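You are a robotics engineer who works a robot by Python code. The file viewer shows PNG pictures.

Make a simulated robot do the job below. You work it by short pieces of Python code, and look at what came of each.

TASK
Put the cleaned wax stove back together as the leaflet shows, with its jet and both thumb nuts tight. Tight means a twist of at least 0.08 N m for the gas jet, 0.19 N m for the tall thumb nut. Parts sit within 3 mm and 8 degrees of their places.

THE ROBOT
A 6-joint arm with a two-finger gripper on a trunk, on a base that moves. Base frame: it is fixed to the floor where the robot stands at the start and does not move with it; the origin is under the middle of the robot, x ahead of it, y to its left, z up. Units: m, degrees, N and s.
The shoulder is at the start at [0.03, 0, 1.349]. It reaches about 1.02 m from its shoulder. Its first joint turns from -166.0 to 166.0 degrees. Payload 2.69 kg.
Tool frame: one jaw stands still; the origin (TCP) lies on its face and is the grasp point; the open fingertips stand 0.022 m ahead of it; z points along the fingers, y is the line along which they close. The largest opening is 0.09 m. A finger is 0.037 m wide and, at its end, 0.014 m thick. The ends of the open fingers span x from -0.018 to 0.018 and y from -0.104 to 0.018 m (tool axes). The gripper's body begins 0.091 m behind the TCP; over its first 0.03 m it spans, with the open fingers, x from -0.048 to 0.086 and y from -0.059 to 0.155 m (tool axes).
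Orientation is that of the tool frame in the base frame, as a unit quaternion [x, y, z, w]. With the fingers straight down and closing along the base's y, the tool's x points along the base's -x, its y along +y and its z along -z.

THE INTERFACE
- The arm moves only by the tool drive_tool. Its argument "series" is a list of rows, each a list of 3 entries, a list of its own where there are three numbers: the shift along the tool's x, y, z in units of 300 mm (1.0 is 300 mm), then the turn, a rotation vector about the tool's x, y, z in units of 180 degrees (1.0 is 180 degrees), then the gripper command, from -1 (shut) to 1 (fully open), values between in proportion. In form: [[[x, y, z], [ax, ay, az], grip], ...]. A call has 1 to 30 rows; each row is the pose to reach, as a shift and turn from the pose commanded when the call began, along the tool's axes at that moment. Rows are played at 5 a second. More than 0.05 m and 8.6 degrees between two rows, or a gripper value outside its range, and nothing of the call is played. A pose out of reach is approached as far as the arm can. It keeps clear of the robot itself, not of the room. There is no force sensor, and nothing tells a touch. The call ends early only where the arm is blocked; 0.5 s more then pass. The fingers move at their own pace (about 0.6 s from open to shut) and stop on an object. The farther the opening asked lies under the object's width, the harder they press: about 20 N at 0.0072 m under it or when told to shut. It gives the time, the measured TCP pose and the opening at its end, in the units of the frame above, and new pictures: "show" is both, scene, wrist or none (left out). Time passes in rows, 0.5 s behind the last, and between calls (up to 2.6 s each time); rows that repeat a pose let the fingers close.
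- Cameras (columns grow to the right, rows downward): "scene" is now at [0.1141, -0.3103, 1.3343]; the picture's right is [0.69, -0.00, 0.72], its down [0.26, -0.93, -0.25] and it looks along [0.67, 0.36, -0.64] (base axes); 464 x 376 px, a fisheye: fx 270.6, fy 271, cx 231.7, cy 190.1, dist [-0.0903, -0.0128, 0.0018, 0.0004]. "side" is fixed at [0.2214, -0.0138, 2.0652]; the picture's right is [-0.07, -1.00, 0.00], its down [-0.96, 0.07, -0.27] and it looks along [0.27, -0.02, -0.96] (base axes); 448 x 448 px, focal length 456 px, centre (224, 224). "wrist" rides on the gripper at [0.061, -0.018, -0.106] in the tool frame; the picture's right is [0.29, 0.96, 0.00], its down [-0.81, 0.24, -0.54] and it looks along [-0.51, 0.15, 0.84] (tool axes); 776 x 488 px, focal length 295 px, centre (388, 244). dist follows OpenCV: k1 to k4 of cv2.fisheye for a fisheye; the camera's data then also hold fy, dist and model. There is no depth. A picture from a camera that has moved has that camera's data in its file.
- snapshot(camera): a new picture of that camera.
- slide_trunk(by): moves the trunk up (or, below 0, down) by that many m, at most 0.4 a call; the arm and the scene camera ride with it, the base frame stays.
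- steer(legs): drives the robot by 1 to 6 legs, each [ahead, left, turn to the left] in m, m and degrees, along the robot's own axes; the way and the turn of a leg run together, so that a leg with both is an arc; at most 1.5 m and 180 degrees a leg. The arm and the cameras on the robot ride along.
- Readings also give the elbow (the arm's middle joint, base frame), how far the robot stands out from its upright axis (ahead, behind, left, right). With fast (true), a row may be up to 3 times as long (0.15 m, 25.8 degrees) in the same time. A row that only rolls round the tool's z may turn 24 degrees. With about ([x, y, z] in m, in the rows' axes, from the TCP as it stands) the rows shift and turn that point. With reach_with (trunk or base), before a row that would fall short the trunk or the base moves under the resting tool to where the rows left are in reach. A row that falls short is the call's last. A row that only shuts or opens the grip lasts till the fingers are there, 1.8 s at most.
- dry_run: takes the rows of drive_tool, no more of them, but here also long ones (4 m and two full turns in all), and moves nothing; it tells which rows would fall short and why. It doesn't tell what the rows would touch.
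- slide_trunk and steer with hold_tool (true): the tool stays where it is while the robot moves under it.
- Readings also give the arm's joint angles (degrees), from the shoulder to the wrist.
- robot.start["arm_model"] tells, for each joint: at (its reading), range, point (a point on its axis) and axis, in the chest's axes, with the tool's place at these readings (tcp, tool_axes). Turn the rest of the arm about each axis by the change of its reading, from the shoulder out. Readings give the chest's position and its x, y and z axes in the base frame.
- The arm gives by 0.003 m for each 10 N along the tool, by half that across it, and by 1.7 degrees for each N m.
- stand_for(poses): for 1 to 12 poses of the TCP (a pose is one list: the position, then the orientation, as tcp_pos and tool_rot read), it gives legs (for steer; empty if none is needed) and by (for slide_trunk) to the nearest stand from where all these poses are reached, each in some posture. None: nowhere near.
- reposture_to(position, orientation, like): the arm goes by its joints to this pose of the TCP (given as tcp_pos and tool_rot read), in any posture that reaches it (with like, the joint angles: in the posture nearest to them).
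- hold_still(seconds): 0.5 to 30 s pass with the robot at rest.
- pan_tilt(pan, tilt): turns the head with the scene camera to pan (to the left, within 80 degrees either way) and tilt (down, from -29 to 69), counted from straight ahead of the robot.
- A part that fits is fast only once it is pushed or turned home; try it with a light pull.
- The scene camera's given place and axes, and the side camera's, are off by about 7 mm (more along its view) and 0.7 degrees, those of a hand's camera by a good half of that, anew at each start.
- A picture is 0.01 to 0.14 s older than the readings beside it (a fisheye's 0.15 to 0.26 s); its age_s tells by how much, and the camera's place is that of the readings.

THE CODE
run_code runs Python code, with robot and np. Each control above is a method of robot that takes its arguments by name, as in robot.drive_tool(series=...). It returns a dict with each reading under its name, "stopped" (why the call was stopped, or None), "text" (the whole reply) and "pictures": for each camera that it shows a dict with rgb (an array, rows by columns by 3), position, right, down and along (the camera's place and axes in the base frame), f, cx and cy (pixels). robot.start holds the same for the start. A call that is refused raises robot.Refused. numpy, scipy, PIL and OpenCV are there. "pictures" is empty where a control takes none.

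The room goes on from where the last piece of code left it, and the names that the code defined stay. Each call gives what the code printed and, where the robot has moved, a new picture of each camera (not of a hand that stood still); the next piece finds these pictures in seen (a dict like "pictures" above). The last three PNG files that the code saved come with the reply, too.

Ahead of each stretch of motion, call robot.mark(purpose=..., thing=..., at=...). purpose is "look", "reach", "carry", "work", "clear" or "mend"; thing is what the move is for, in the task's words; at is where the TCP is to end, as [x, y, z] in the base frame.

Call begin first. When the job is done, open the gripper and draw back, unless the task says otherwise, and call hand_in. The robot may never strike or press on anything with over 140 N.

Request:
begin()

```text
The code runs in /workdir/runs/start0.
t: 0.0
tcp_pos: [0.0545, -0.4589, 1.2269]
tool_rot: [-0.001, 1.0, 0.001, 0.0]
opening: 0.0902
joint angles: [87.0, 19.9, 0.0, 117.7, 0.0, 42.3, -87.0]
elbow: [0.0368, -0.1738, 1.7172]
trunk travel left (down, up): [-0.418, 0.122]
robot x, y, heading: [-0.0, 0.0001, -0.0]
stands out: [0.27, 0.27, 0.27, 0.566]
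chest position: [-0.0, -0.0033, 1.3496]
chest axes: [[1.0, 0.0, -0.0005], [0.0, 1.0, 0.0023], [0.0005, -0.0023, 1.0]]
head pan, tilt: [-46.5, -21.4]
at 0 s; pictures: scene, wrist, side
```

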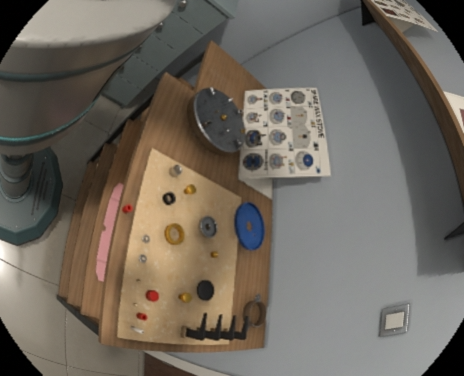

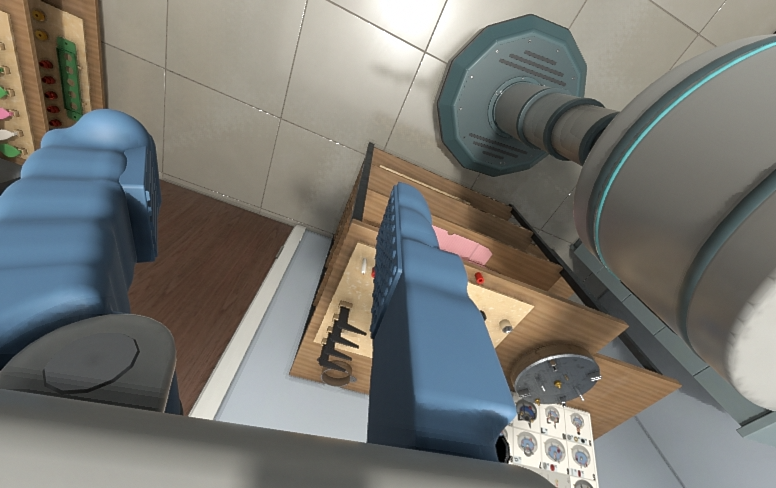

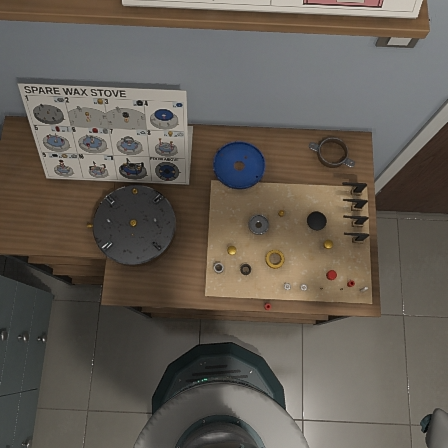

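```python
import cv2, os
from PIL import Image
print(robot.start.keys())
print(robot.start['text'])
print(robot.start['arm_model'])
P=robot.start['pictures']
for k,v in P.items():
    print(k,{a:b for a,b in v.items() if a!='rgb'})
def crop(img,x0,y0,x1,y1,s,name,rot=0):
    im=Image.fromarray(img[y0:y1,x0:x1]).resize((int((x1-x0)*s),int((y1-y0)*s)),Image.LANCZOS)
    if rot: im=im.rotate(rot,expand=True)
    im.save(name)
crop(P['side']['rgb'],10,75,200,195,7,'a.png')
crop(P['side']['rgb'],195,120,390,320,6,'b.png')
crop(P['scene']['rgb'],230,80,340,190,9,'c.png',90)
```

```text
dict_keys(['stopped', 'text', 't', 'tcp_pos', 'tool_rot', 'opening', 'joint angles', 'elbow', 'trunk travel left (down, up)', 'robot x, y, heading', 'stands out', 'chest position', 'chest axes', 'head pan, tilt', 'pictures', 'arm_model'])
t: 0.0
tcp_pos: [0.0545, -0.4589, 1.2269]
tool_rot: [-0.001, 1.0, 0.001, 0.0]
opening: 0.0902
joint angles: [87.0, 19.9, 0.0, 117.7, 0.0, 42.3, -87.0]
elbow: [0.0368, -0.1738, 1.7172]
trunk travel left (down, up): [-0.418, 0.122]
robot x, y, heading: [-0.0, 0.0001, -0.0]
stands out: [0.27, 0.27, 0.27, 0.566]
chest position: [-0.0, -0.0033, 1.3496]
chest axes: [[1.0, 0.0, -0.0005], [0.0, 1.0, 0.0023], [0.0005, -0.0023, 1.0]]
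head pan, tilt: [-46.5, -21.4]
{'at': [87.02, 19.9, 0.0, 117.71, -0.01, 42.32, -87.02], 'range': [[-164.0, 164.0], [-84.0, 118.0], [0.0, 0.0], [2.0, 147.0], [-164.0, 164.0], [-115.0, 115.0], [-172.0, 172.0]], 'point': [[0.0294, 0.0027, -0.1724], [0.0293, 0.003, 0.0007], [0.0314, -0.0381, 0.1152], [0.0382, -0.1711, 0.369], [0.044, -0.2811, 0.3074], [0.053, -0.4529, 0.1198], [0.053, -0.4531, 0.0498]], 'axis': [[0.0005, -0.0023, -1.0], [0.9986, 0.052, 0.0004], [0.0, 0.0, 0.0], [0.9986, 0.052, 0.0004], [0.0354, -0.6749, -0.737], [0.9986, 0.0521, 0.0003], [0.0005, -0.0035, -1.0]], 'slides': [False, False, False, False, False, False, False], 'tcp': [0.0531, -0.4537, -0.1182], 'tool_axes': [[-1.0, -0.0001, -0.0005], [-0.0001, 1.0, -0.0035], [0.0005, -0.0035, -1.0]]}
scene {'position': array([ 0.1141, -0.3103,  1.3343]), 'right': array([ 6.891e-01, -7.000e-04,  7.246e-01]), 'down': array([ 0.264 , -0.931 , -0.2519]), 'along': array([ 0.6748,  0.3649, -0.6414]), 'f': 270.6, 'cx': 231.7, 'cy': 190.1, 'fy': 271.0, 'dist': array([-0.0903, -0.0128,  0.0018,  0.0004]), 'model': 'fisheye', 'age_s': 0.239}
wrist {'position': array([-0.0054, -0.4771,  1.3342]), 'right': array([-2.880e-01,  9.577e-01,  8.000e-04]), 'down': array([0.8086, 0.2427, 0.5359]), 'along': array([ 0.513 ,  0.1551, -0.8443]), 'f': 294.6, 'cx': 388.0, 'cy': 244.0, 'age_s': 0.041}
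side {'position': array([ 0.2214, -0.0138,  2.0652]), 'right': array([-0.0706, -0.9975,  0.    ]), 'down': array([-0.9602,  0.068 , -0.271 ]), 'along': array([ 0.2704, -0.0191, -0.9626]), 'f': 456.1, 'cx': 224.0, 'cy': 224.0, 'age_s': 0.049}
at 0 s; pictures: a.png, b.png, c.png
```

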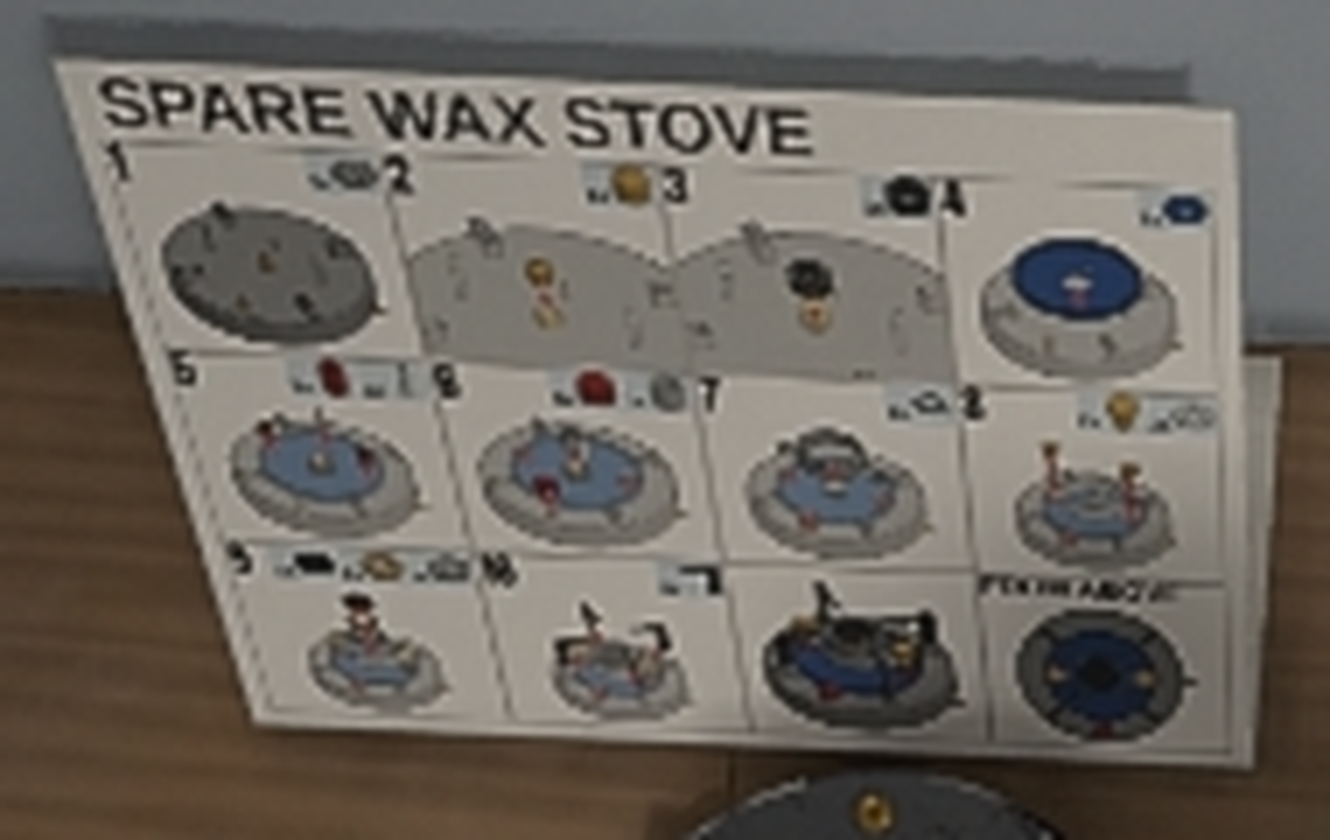

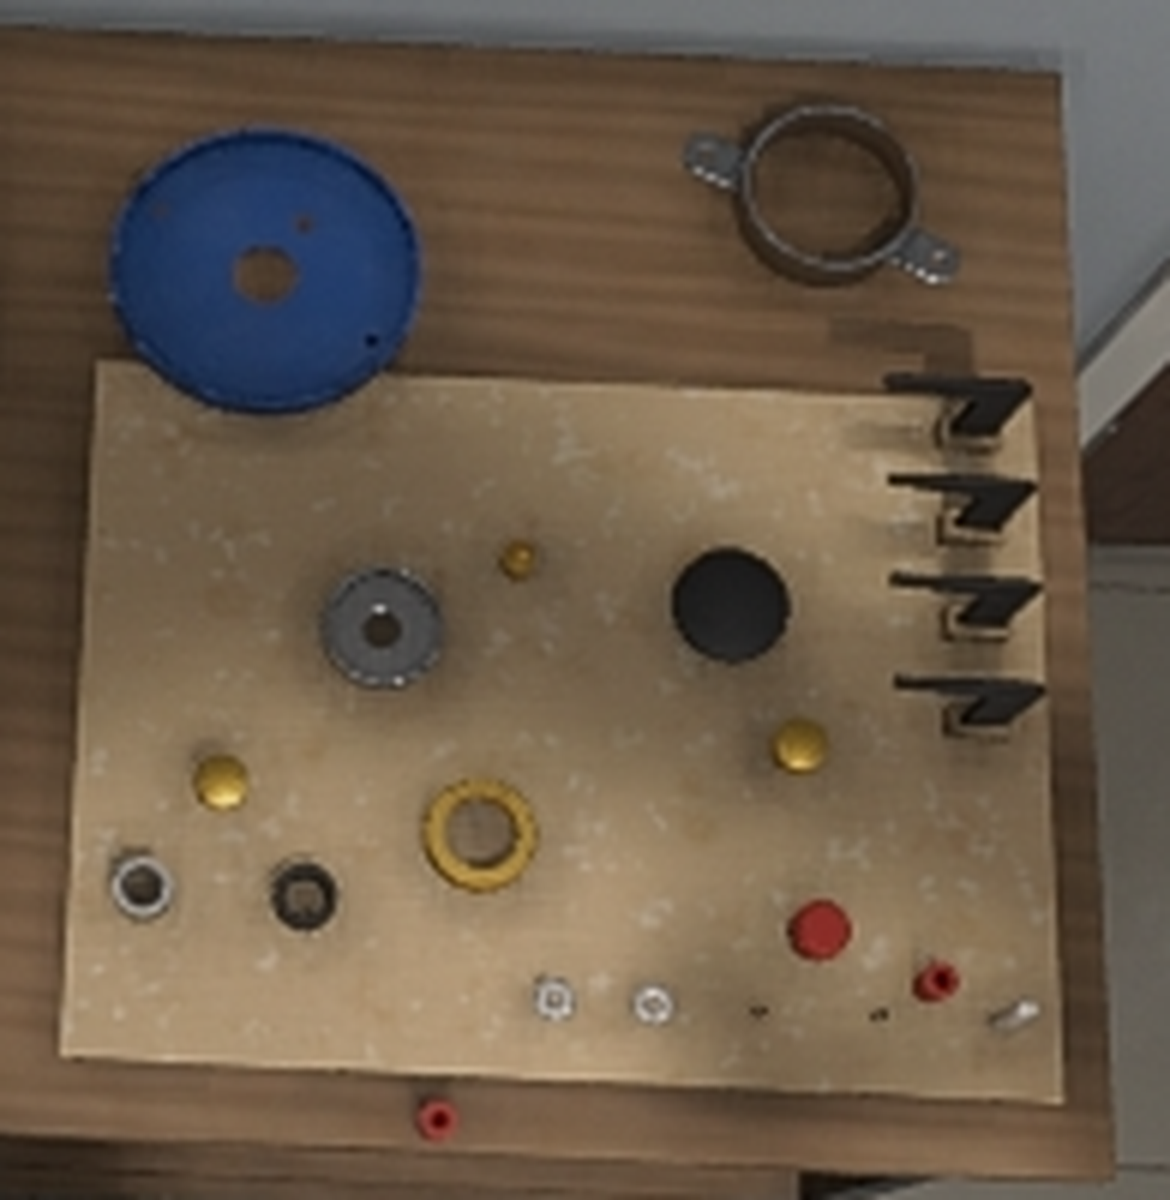

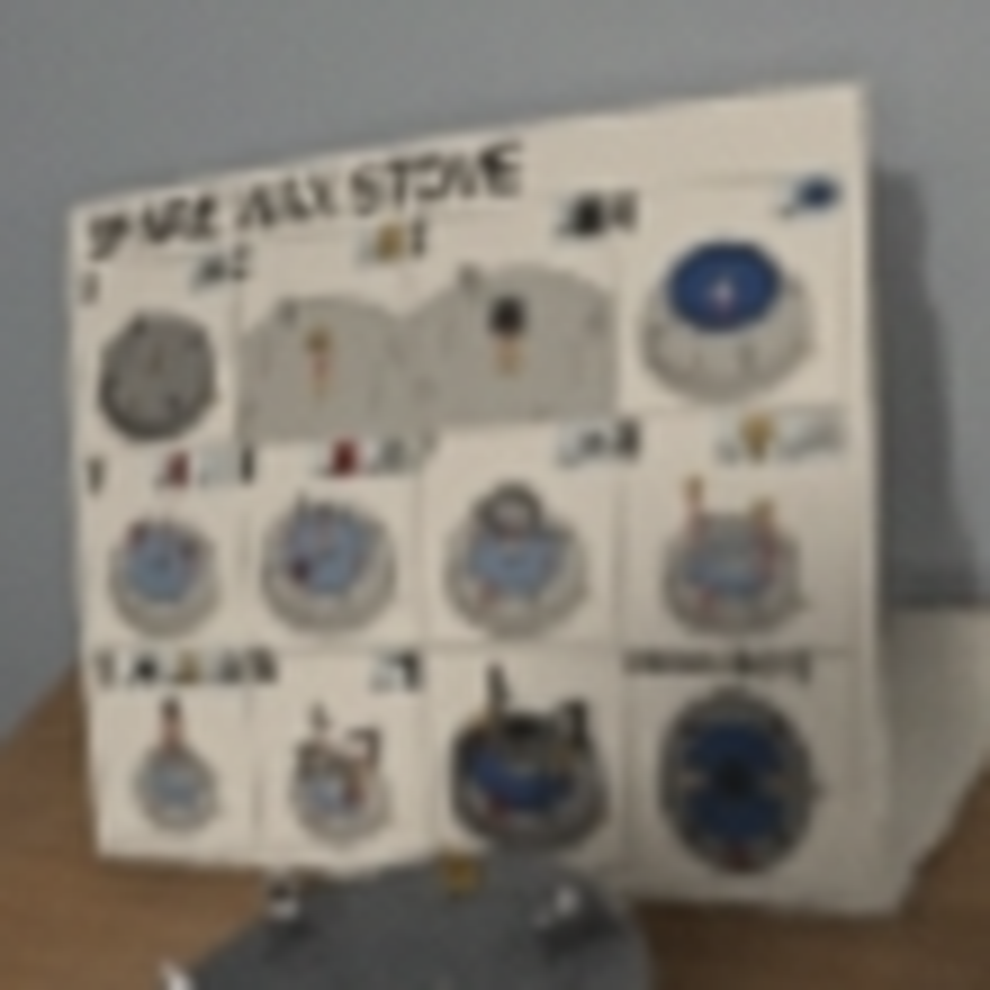

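```python
from scipy.spatial.transform import Rotation as Rot, Slerp
from scipy.optimize import least_squares
np.set_printoptions(precision=4,suppress=True,linewidth=160)
def camR(c):
    M=np.array([c['right'],c['down'],c['along']],float).T
    U,S,Vt=np.linalg.svd(M); return U@Vt
def ray(c,u,v):
    if c.get('model')=='fisheye':
        K=np.array([[c['f'],0,c['cx']],[0,c['fy'],c['cy']],[0,0,1.]])
        p=cv2.fisheye.undistortPoints(np.array([[[u,v]]],float),K,np.array(c['dist'],float))[0,0]
        d=np.array([p[0],p[1],1])
    else: d=np.array([(u-c['cx'])/c['f'],(v-c['cy'])/c['f'],1])
    d=camR(c)@d; return np.array(c['position'],float),d/np.linalg.norm(d)
def proj(c,X):
    X=np.atleast_2d(np.array(X,float)); Y=(X-c['position'])@camR(c)
    if c.get('model')=='fisheye':
        K=np.array([[c['f'],0,c['cx']],[0,c['fy'],c['cy']],[0,0,1.]])
        return cv2.fisheye.distortPoints((Y[:,:2]/Y[:,2:])[None],K,np.array(c['dist'],float))[0]
    return Y[:,:2]/Y[:,2:]*c['f']+[c['cx'],c['cy']]
def onz(c,u,v,z):
    o,d=ray(c,u,v); return o+d*(z-o[2])/d[2]
def tri(obs):
    A=np.zeros((3,3));b=np.zeros(3);rs=[]
    for c,u,v in obs:
        o,d=ray(c,u,v);M=np.eye(3)-np.outer(d,d);A+=M;b+=M@o;rs.append((o,M))
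    X=np.linalg.solve(A,b); return X,[round(float(np.linalg.norm(M@(X-o))),4) for o,M in rs]
S0,C0,W0=P['side'],P['scene'],P['wrist']
for n,a,b in [('holder',(133,223),(224.5,118)),('redknob',(331.5,275),(152.5,295.5)),('cap',(316.5,220.5),(205.5,290)),('jet',(281.5,213),(215,254.5)),('ring',(275,259),(174.5,234)),('tray hole',(239,165.5),(249.5,227)),('clothcorner',(205,296),(151,148)),('cc2',(372,304),(117,338)),('redspacer',(268,306.5),(127,209))]:
    print(n,tri([(S0,*a),(C0,*b)]))
crop(S0['rgb'],80,175,190,275,10,'a.png')
crop(C0['rgb'],100,130,290,360,5,'b.png',90)
crop(W0['rgb'],480,330,640,488,7,'c.png')
```

```text
holder (array([0.5924, 0.21  , 0.8416]), [0.0081, 0.0081])
redknob (array([ 0.4073, -0.3276,  0.8168]), [0.004, 0.004])
cap (array([ 0.5676, -0.3078,  0.8089]), [0.0039, 0.0039])
jet (array([ 0.5974, -0.2102,  0.8106]), [0.0046, 0.0046])
ring (array([ 0.4648, -0.1771,  0.8109]), [0.0041, 0.0041])
tray hole (array([ 0.7609, -0.102 ,  0.7938]), [0.006, 0.006])
clothcorner (array([0.3783, 0.0255, 0.8004]), [0.0045, 0.0045])
cc2 (array([ 0.3211, -0.4306,  0.8092]), [0.0053, 0.0053])
redspacer (array([ 0.3365, -0.1448,  0.8037]), [0.0039, 0.0039])
at 0 s; pictures: a.png, b.png, c.png
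```

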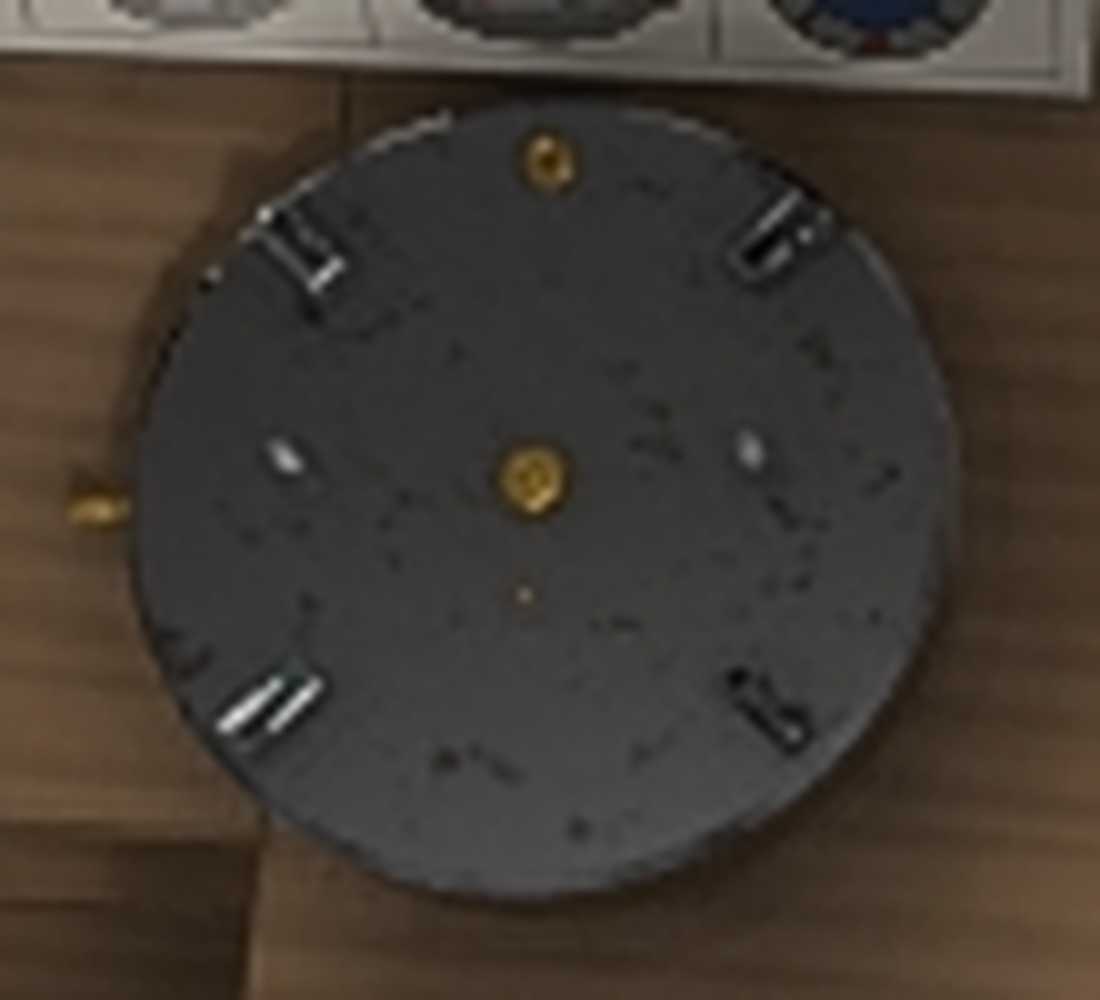

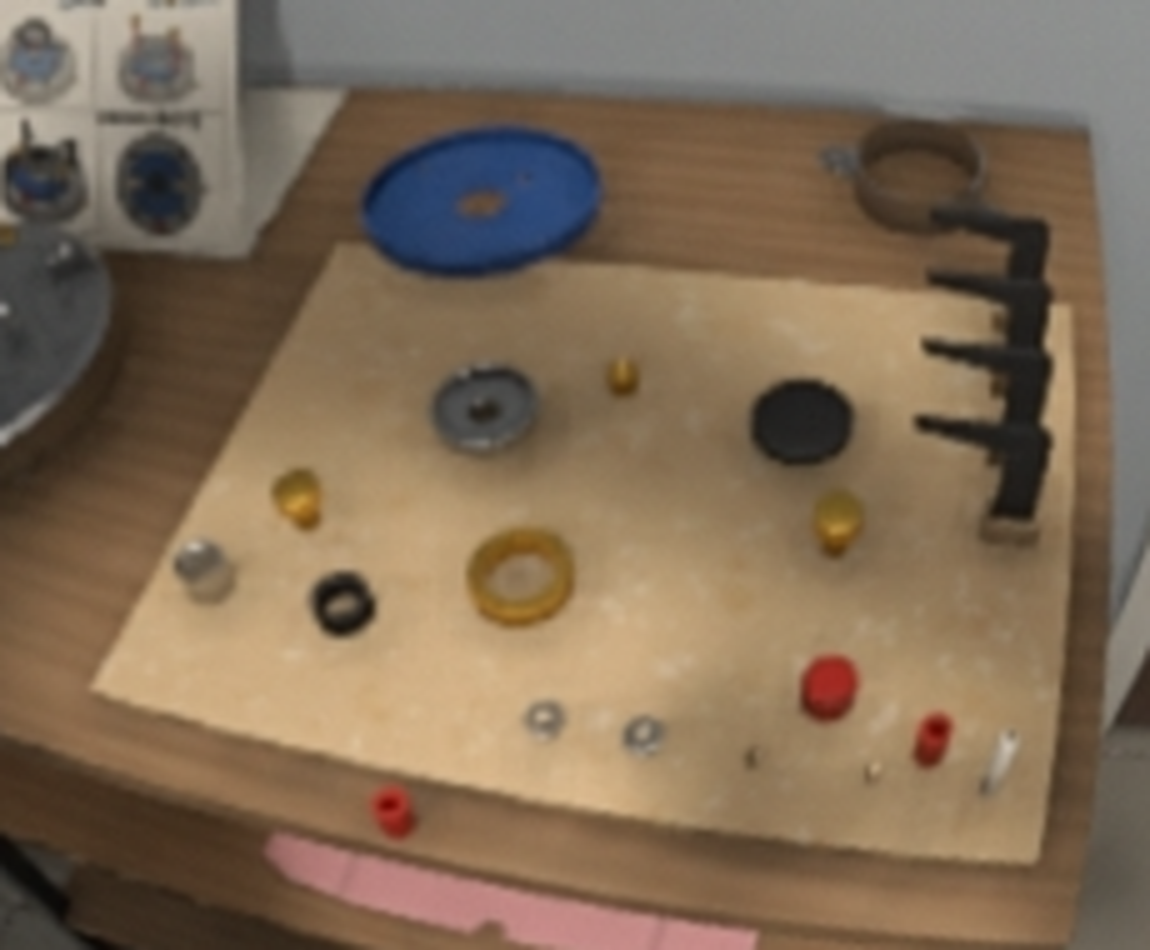

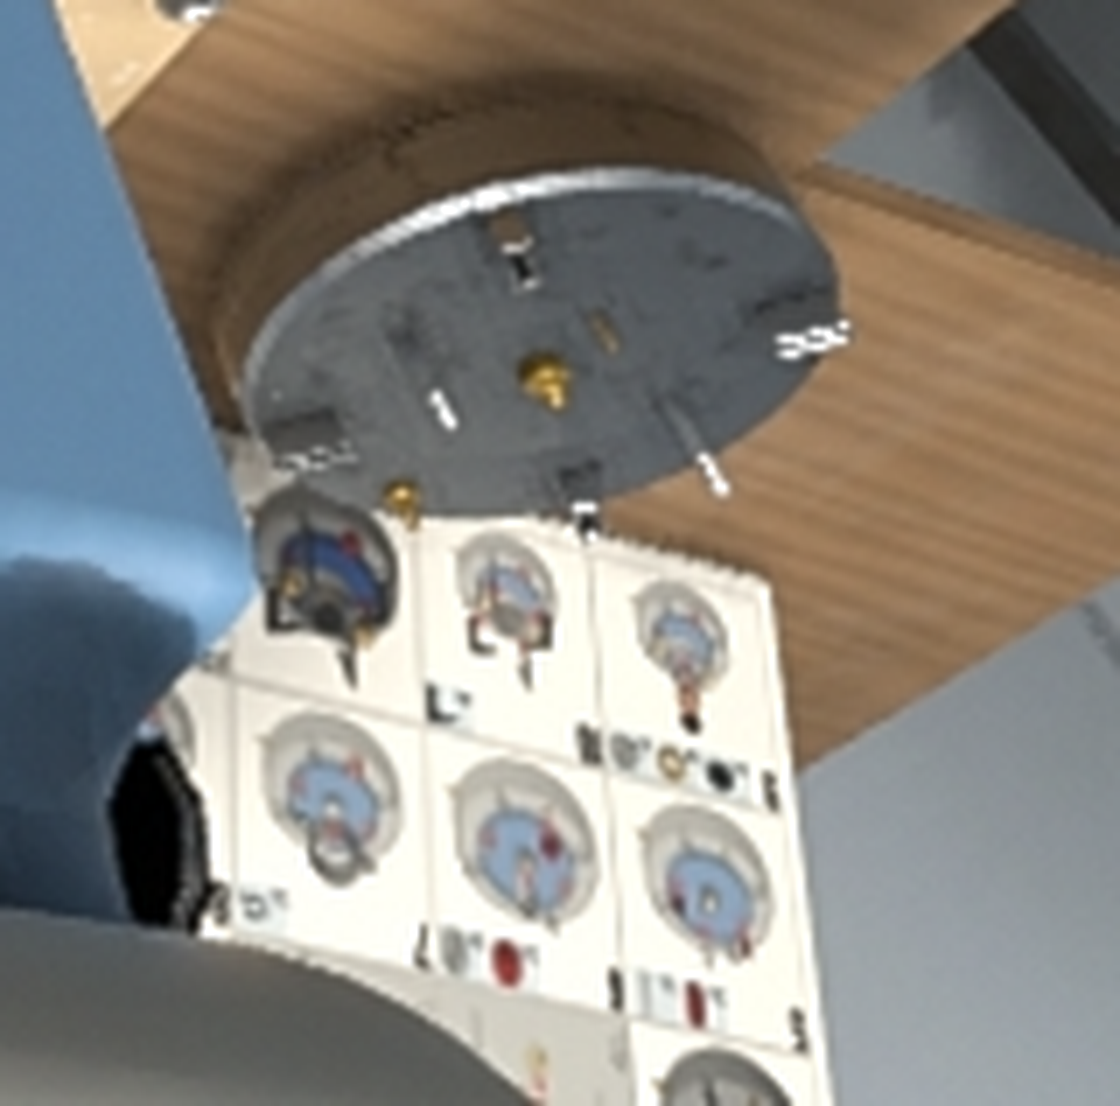

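```python
def sc(x,y): return (230+(990-y)/9-0.5, 80+x/9-0.5)
def sd(x,y): return (10+x/7-0.5,75+y/7-0.5)
for n,a,b in [('TL',sd(55,60),sc(70,210)),('TR',sd(1235,110),sc(865,80)),('BL',sd(255,722),sc(100,855)),('BR',sd(1255,768),sc(900,915))]:
    print(n,tri([(S0,*a),(C0,*b)]))
def sb(x,y): return (195+x/6-0.5,120+y/6-0.5)
parts0={'jet':(518,558,.815),'collar':(303,897,.81),'tray':(266,273,.803),'sp1':(437,1120,.82),'sp2':(940,980,.82),'ign':(1025,1012,.84),'knob':(820,930,.82),'tube':(142,887,.83),'shield':(830,187,.825),'w1':(553,998,.805),'w2':(653,1003,.805),'nut1':(221,783,.83),'nut2':(801,746,.83),'head':(382,628,.82),'ring':(481,834,.815),'cap':(731,604,.81),'s1':(975,720,.81),'s2':(975,620,.81),'s3':(970,525,.81),'s4':(968,432,.81),'tabFR':(1112,1178,.8),'tabBR':(1060,72,.8)}
for k,(x,y,z) in parts0.items(): print(k,onz(S0,*sb(x,y),z))
for n,(u,v,z) in {'tabFL':(102,305,.8),'drawer':(270,323,.7),'wall':(200,122,.8)}.items(): print(n,onz(S0,u,v,z))
Image.fromarray(S0['rgb']).resize((1344,1344),Image.LANCZOS).save('a.png')
Image.fromarray(C0['rgb']).resize((1392,1128),Image.LANCZOS).rotate(90,expand=True).save('b.png')
q=[0,1,0,0]
print(robot.stand_for(poses=[[0.59,0.21,0.86]+q,[0.78,-0.38,0.83]+q,[0.34,-0.145,0.82]+q,[0.66,-0.43,0.86]+q])['text'])
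```

```text
TL (array([0.9174, 0.4578, 1.0511]), [0.0058, 0.0058])
TR (array([0.8643, 0.0327, 1.0527]), [0.005, 0.005])
BL (array([0.7668, 0.4811, 0.7853]), [0.0048, 0.0048])
BR (array([0.7162, 0.0523, 0.7848]), [0.0064, 0.0064])
jet [ 0.5952 -0.2036  0.815 ]
collar [ 0.4401 -0.0878  0.81  ]
tray [ 0.7552 -0.0959  0.803 ]
sp1 [ 0.333  -0.1389  0.82  ]
sp2 [ 0.3797 -0.3739  0.82  ]
ign [ 0.3602 -0.4039  0.84  ]
knob [ 0.4064 -0.3224  0.82  ]
tube [ 0.4464 -0.0137  0.83  ]
shield [ 0.7718 -0.3756  0.825 ]
w1 [ 0.3859 -0.1991  0.805 ]
w2 [ 0.3804 -0.2448  0.805 ]
nut1 [ 0.4923 -0.0533  0.83  ]
nut2 [ 0.4908 -0.3226  0.83  ]
head [ 0.5638 -0.1351  0.82  ]
ring [ 0.4629 -0.1725  0.815 ]
cap [ 0.5666 -0.3035  0.81  ]
s1 [ 0.5019 -0.4112  0.81  ]
s2 [ 0.5505 -0.4185  0.81  ]
s3 [ 0.5979 -0.4233  0.81  ]
s4 [ 0.645  -0.4294  0.81  ]
tabFR [ 0.2872 -0.4445  0.8   ]
tabBR [ 0.838  -0.5083  0.8   ]
tabFL [0.37   0.3114 0.8   ]
drawer [ 0.2947 -0.1541  0.7   ]
wall [0.907  0.0117 0.8   ]
legs: None
by: None
at 0 s; pictures: scene, wrist, side, a.png, b.png
```

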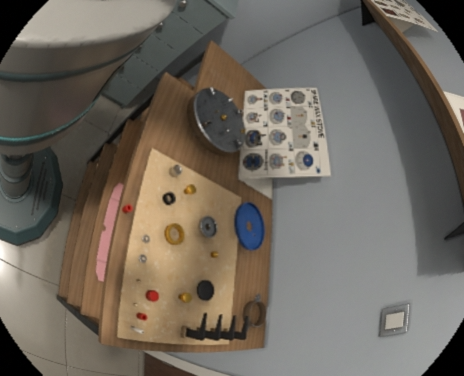

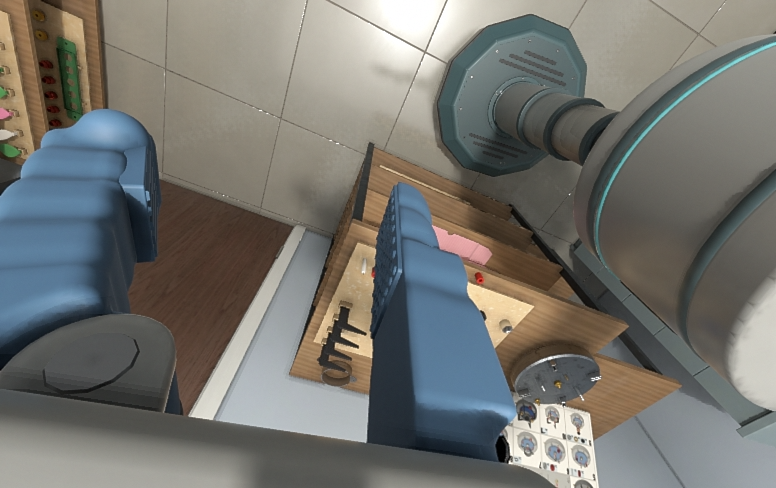

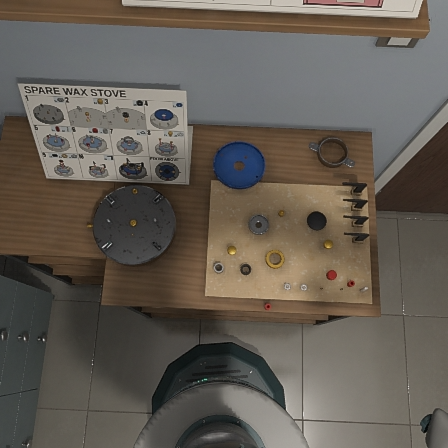

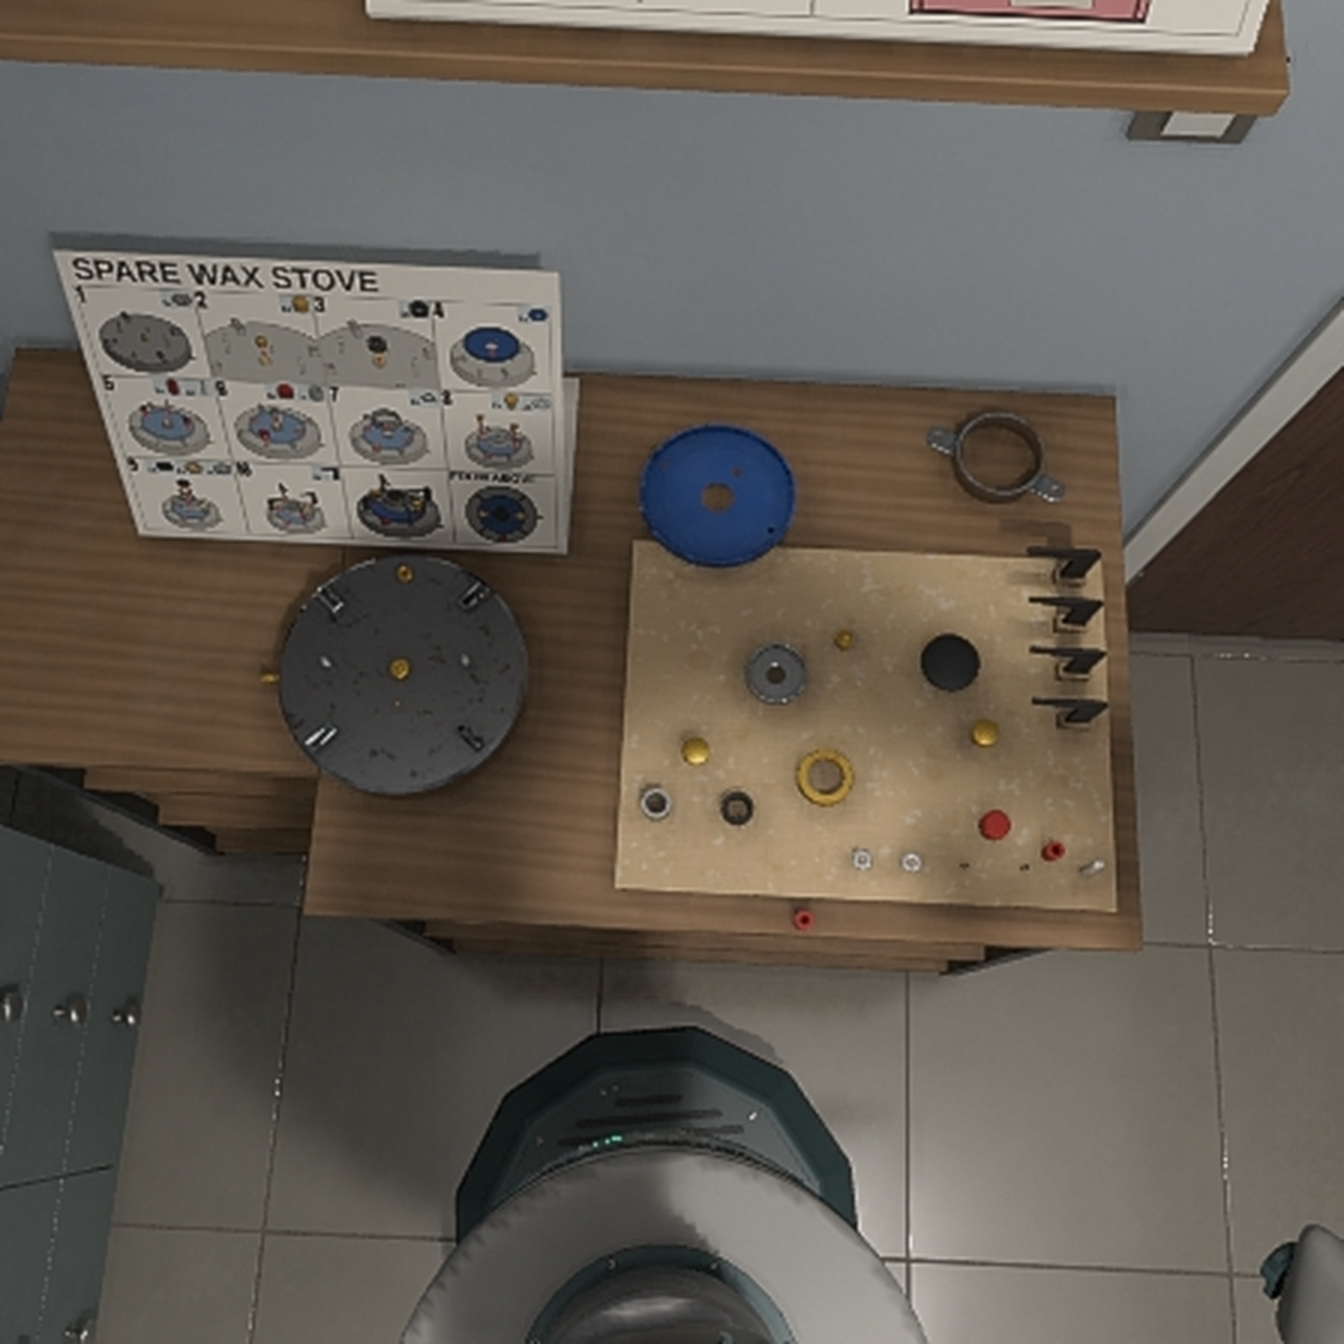

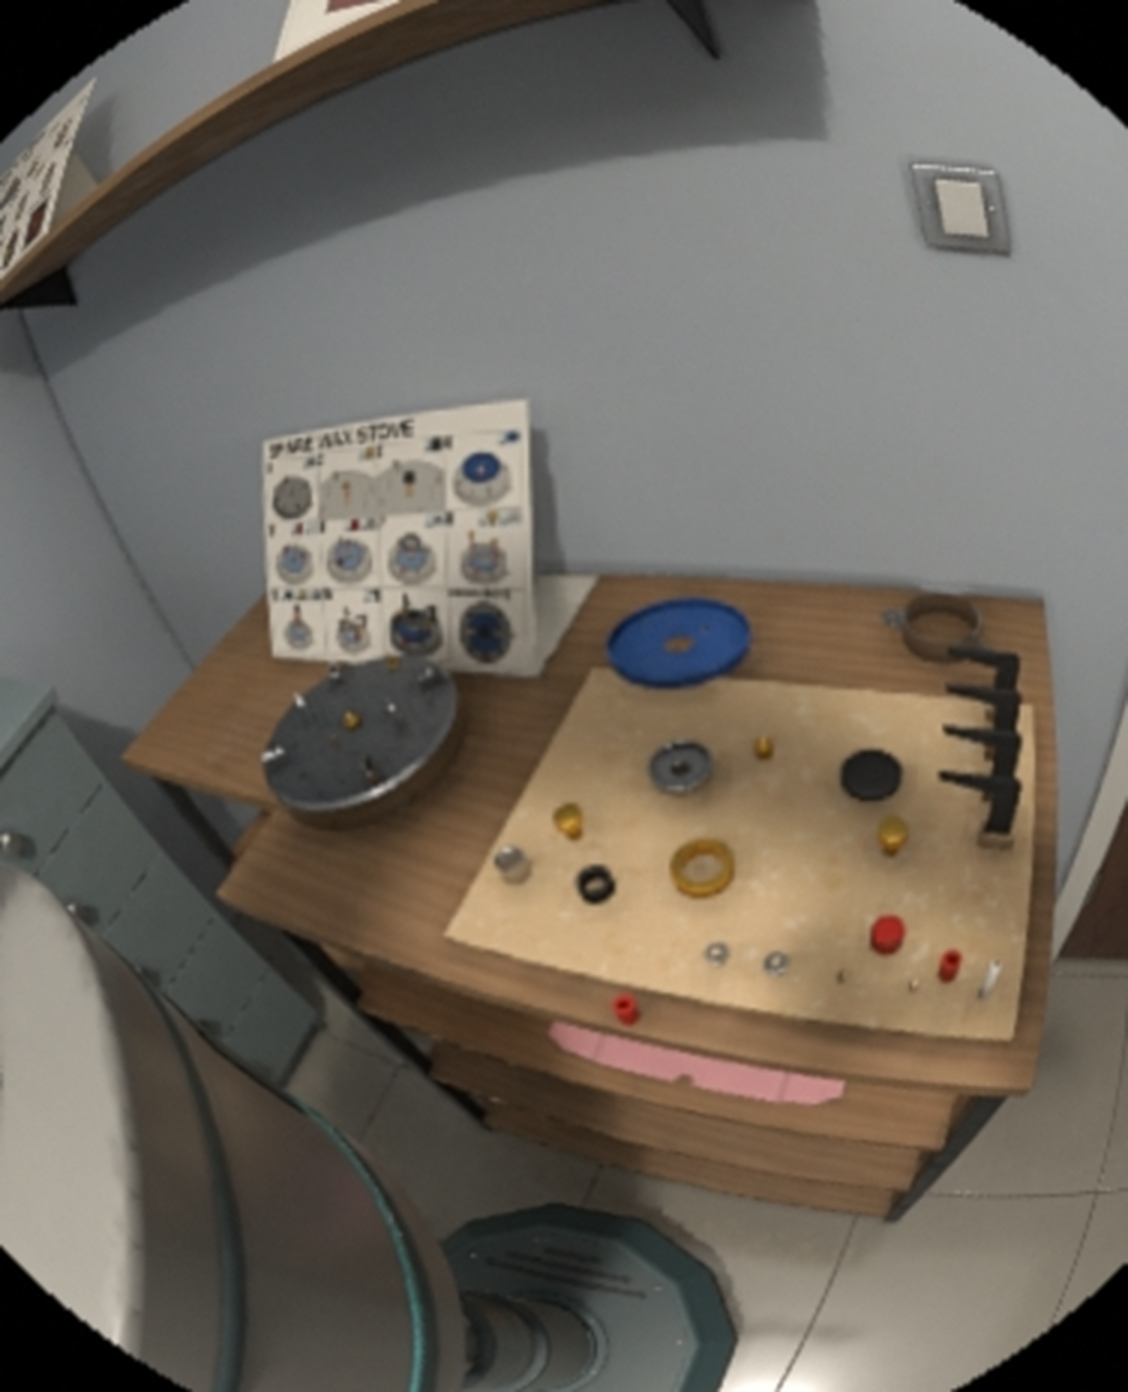

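```python
R0=Rot.from_quat([0,1,0,0])
def RD(yaw,tilt=0):
    "fingers down; yaw about base z; tilt>0 leans the fingers ahead (away from the camera side)"
    return Rot.from_euler('z',yaw,degrees=True)*Rot.from_euler('y',-tilt,degrees=True)*R0
class St: pass
st=St(); st.p=np.array(robot.start['tcp_pos'],float); st.R=Rot.from_quat(robot.start['tool_rot']); st.g=1.0
def row(p,R,g):
    return [list(map(float,st.R.inv().apply(np.array(p)-st.p)/0.3)),list(map(float,(st.R.inv()*R).as_rotvec()/np.pi)),float(g)]
for bx,by,dz in [(0,-.15,.15),(0,-.15,.22),(0.015,-.18,.15)]:
    print('---',bx,by,dz)
    for n,p,yaw in [('stove',(.59,.21,.86),0),('stoveFar',(.70,.21,.87),0),('shield',(.735,-.365,.83),-20),('shieldc',(.775,-.375,.83),-20),('tray',(.70,-.1,.82),0),('trayS',(.755,-.02,.82),0),('sp1',(.333,-.139,.82),0),('sp1',(.333,-.139,.82),60),('sp1up',(.333,-.139,.92),0),('s4',(.645,-.43,.87),0)]:
        r=robot.dry_run(series=[row((.45,-.3,1.15),RD(0),1),row(np.array(p)+[-bx,-by,dz],RD(yaw),1)])
        print(n,yaw,r['text'].replace('\n',' | ')[:260])
```

```text
--- 0 -0.15 0.15
stove 0 every row is in reach
stoveFar 0 every row is in reach
shield -20 every row is in reach
shieldc -20 every row is in reach
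tray 0 every row is in reach
trayS 0 every row is in reach
sp1 0 every row is in reach
sp1 60 every row is in reach
sp1up 0 every row is in reach
s4 0 every row is in reach
--- 0 -0.15 0.22
stove 0 every row is in reach
stoveFar 0 every row is in reach
shield -20 every row is in reach
shieldc -20 every row is in reach
tray 0 every row is in reach
trayS 0 every row is in reach
sp1 0 every row is in reach
sp1 60 every row is in reach
sp1up 0 every row is in reach
s4 0 every row is in reach
--- 0.015 -0.18 0.15
stove 0 every row is in reach
stoveFar 0 every row is in reach
shield -20 every row is in reach
shieldc -20 every row is in reach
tray 0 every row is in reach
trayS 0 every row is in reach
sp1 0 every row is in reach
sp1 60 every row is in reach
sp1up 0 would fall short: row 2 (row 2: joint 3 at its end (1 is at the shoulder); short by 0.025 m and 0.0 degrees; the last pose is in reach with the trunk moved by 0.05 m; with reach_with the robot looks for a place from which the rows are in reach)
s4 0 every row is in reach
at 0 s; pictures: scene, wrist, side
```

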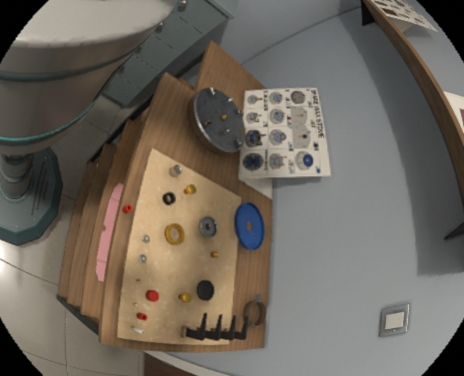

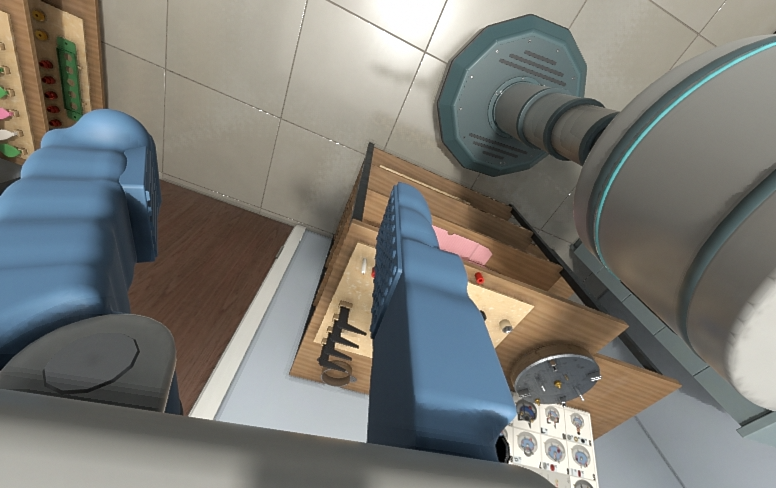

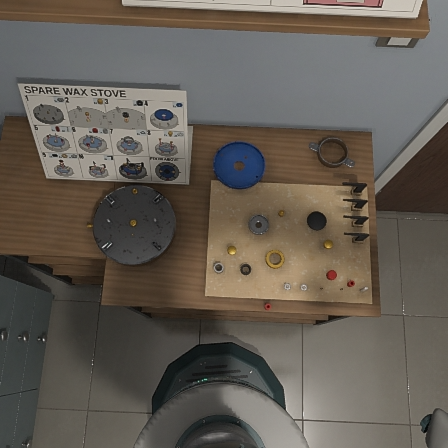

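```python
LOG=[]
def sync(r):
    st.p=np.array(r['tcp_pos'],float); st.R=Rot.from_quat(r['tool_rot'])
def yawof(R): 
    x=R.apply([1,0,0]); return float(np.degrees(np.arctan2(-x[1],-x[0])))
def rep(r):
    p=np.array(r['tcp_pos']);R=Rot.from_quat(r['tool_rot'])
    print('t',r['t'],'tcp',p,'yaw %.1f'%yawof(R),'err mm',np.round((p-st.p)*1000,1),'rot err',np.round(np.degrees((R*st.R.inv()).as_rotvec()),2),'open',r['opening'],'J',r['joint angles'],'chestz',r['chest position'][2],'stop',r['stopped'])
robot.mark(purpose='reach',thing='wax stove and its parts',at=[0.055,-0.60,1.09])
r=robot.steer(legs=[[0,-0.14,0]]); print(r['text'])
C1=r['pictures']['scene']
r=robot.slide_trunk(by=-0.14); print(r['text'])
sync(r)
```

```text
t: 2.0
tcp_pos: [0.056, -0.596, 1.2287]
tool_rot: [-0.002, 1.0, 0.001, -0.001]
opening: 0.0902
joint angles: [87.0, 19.9, 0.0, 117.7, 0.0, 42.4, -86.9]
elbow: [0.0417, -0.3142, 1.7158]
trunk travel left (down, up): [-0.418, 0.122]
robot x, y, heading: [0.0013, -0.141, 0.1]
stands out: [0.27, 0.27, 0.27, 0.566]
chest position: [0.0004, -0.141, 1.3492]
chest axes: [[1.0, 0.0012, -0.0005], [-0.0012, 1.0, 0.002], [0.0005, -0.002, 1.0]]
head pan, tilt: [-46.5, -21.4]
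t: 4.3
tcp_pos: [0.0547, -0.5963, 1.0892]
tool_rot: [-0.002, 1.0, 0.001, -0.001]
opening: 0.0902
joint angles: [87.0, 20.0, 0.0, 117.6, 0.0, 42.4, -87.0]
elbow: [0.0395, -0.315, 1.5784]
trunk travel left (down, up): [-0.278, 0.262]
robot x, y, heading: [0.0013, -0.1409, 0.1]
stands out: [0.27, 0.27, 0.27, 0.566]
chest position: [0.0006, -0.1404, 1.2105]
chest axes: [[1.0, 0.0012, -0.0005], [-0.0012, 1.0, 0.0023], [0.0005, -0.0023, 1.0]]
head pan, tilt: [-46.5, -21.4]
at 4 s; pictures: scene, wrist, side
```

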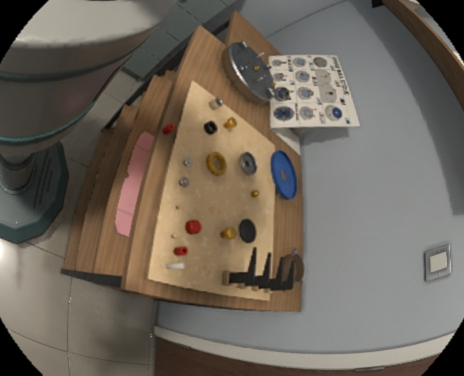

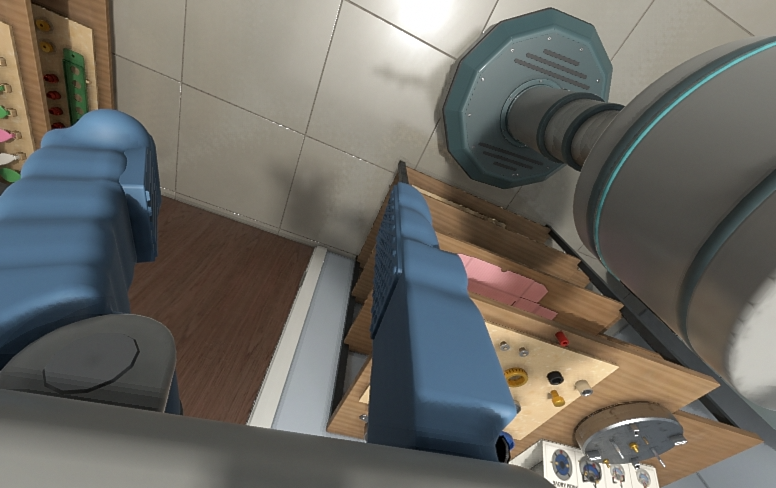

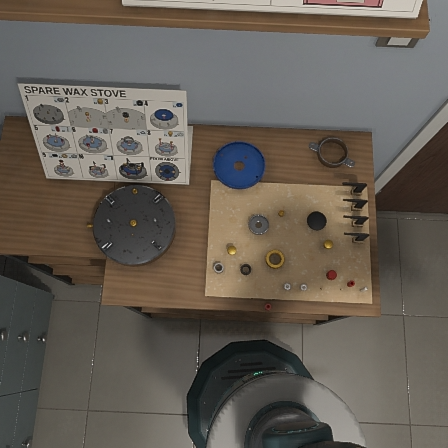

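```python
Cs2=seen['scene']; W1=seen['wrist']
def G(w): return float(np.clip(w/0.09*2-1,-1,1))
def plan(wps,v=0.045,w=8.0,blend=0.04,ease=True,about=None,gend=0.8):
    "wps: [(p,R,g[,v])]; returns sampled poses along a path with rounded corners"
    pts=[(st.p.copy(),st.R,st.g,v)]
    for q in wps: pts.append((np.array(q[0],float),q[1] if q[1] is not None else pts[-1][1],q[2] if q[2] is not None else pts[-1][2],q[3] if len(q)>3 else v))
    n=len(pts)-1
    L=[np.linalg.norm(pts[i+1][0]-pts[i][0]) for i in range(n)]
    def seg(i,s):
        a,b=pts[i],pts[i+1]
        return a[0]+(b[0]-a[0])*s, a[1]*Rot.from_rotvec((a[1].inv()*b[1]).as_rotvec()*s), a[2]+(b[2]-a[2])*min(1,s/gend), b[3]
    fr=[[0,1] for i in range(n)]
    for i in range(n-1):
        if L[i]>1e-4 and L[i+1]>1e-4:
            bl=blend[i] if hasattr(blend,'__len__') else blend
            fr[i][1]=1-min(.48,bl/L[i]); fr[i+1][0]=min(.48,bl/L[i+1])
    D=[]
    for i in range(n):
        for s in np.linspace(fr[i][0],fr[i][1],60): D.append(seg(i,s))
        if i<n-1 and fr[i][1]<1:
            for t in np.linspace(0,1,30)[1:-1]:
                a=seg(i,fr[i][1]+(1-fr[i][1])*t); b=seg(i+1,fr[i+1][0]*t)
                D.append((a[0]*(1-t)+b[0]*t,a[1]*Rot.from_rotvec((a[1].inv()*b[1]).as_rotvec()*t),a[2]*(1-t)+b[2]*t,1/((1-t)/a[3]+t/b[3])))
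    c=[0]
    for a,b in zip(D[:-1],D[1:]): c.append(c[-1]+max(np.linalg.norm(b[0]-a[0])/b[3],np.degrees((a[1].inv()*b[1]).magnitude())/w,1e-9))
    c=np.array(c);T=c[-1]
    if ease and T>2:
        N=int(np.ceil(T+1)); wt=np.ones(N); wt[0]=.55; wt[-1]=.45
    else: N=max(1,int(np.ceil(T-1e-6))); wt=np.ones(N)
    out=[]
    for s in np.cumsum(wt)/wt.sum()*T:
        j=min(max(np.searchsorted(c,s),1),len(c)-1); t=np.clip((s-c[j-1])/(c[j]-c[j-1]),0,1); a,b=D[j-1],D[j]
        out.append((a[0]*(1-t)+b[0]*t,a[1]*Rot.from_rotvec((a[1].inv()*b[1]).as_rotvec()*t),a[2]*(1-t)+b[2]*t))
    out[-1]=pts[-1][:3]
    return out
PIC={}
def play(poses,name=None,show='both',check=True,quiet=False):
    r=None
    k=int(np.ceil(len(poses)/30)); m=int(np.ceil(len(poses)/k))
    for i in range(0,len(poses),m):
        ch=poses[i:i+m]; rows=[row(*q) for q in ch]
        if check:
            d=robot.dry_run(series=rows)
            if 'every row is in reach' not in d['text']: raise RuntimeError(d['text'])
        last=i+m>=len(poses)
        r=robot.drive_tool(series=rows,**({'show':show} if last and show else {}))
        st.p,st.R,st.g=np.array(ch[-1][0],float),ch[-1][1],ch[-1][2]
        e={'name':name if last else None,'p':st.p.copy(),'R':st.R,'g':st.g,'r':r}; LOG.append(e)
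        if r['stopped']: print('STOPPED',r['text']); rep(r); raise RuntimeError('stopped')
    if name: PIC[name]=e
    st.r=r
    if not quiet: rep(r)
    return r
def go(wps,name=None,show='both',quiet=False,**k): return play(plan(wps,**k),name,show,quiet=quiet)
def wimg(n): return PIC[n]['r']['pictures']['wrist']['rgb']
def save(img,name,s=2,rot=0): crop(img,0,0,img.shape[1],img.shape[0],s,name,rot)
robot.mark(purpose='look',thing='parts and leaflet',at=[0.42,-0.36,1.0])
r=go([((0.30,-0.52,1.06),RD(0),G(.034)),((0.42,-0.36,1.0),RD(0),G(.034))],'L1',blend=.1)
save(wimg('L1'),'a.png',2,180)
```

```text
t 8.1 tcp [ 0.4195 -0.3596  0.9987] yaw -0.3 err mm [-0.5  0.4 -1.3] rot err [ 0.    0.   -0.34] open 0.0337 J [29.9, 28.6, 0.0, 122.3, 0.1, 29.0, -29.6] chestz 1.2099 stop None
at 8 s; pictures: scene, wrist, side, a.png
```

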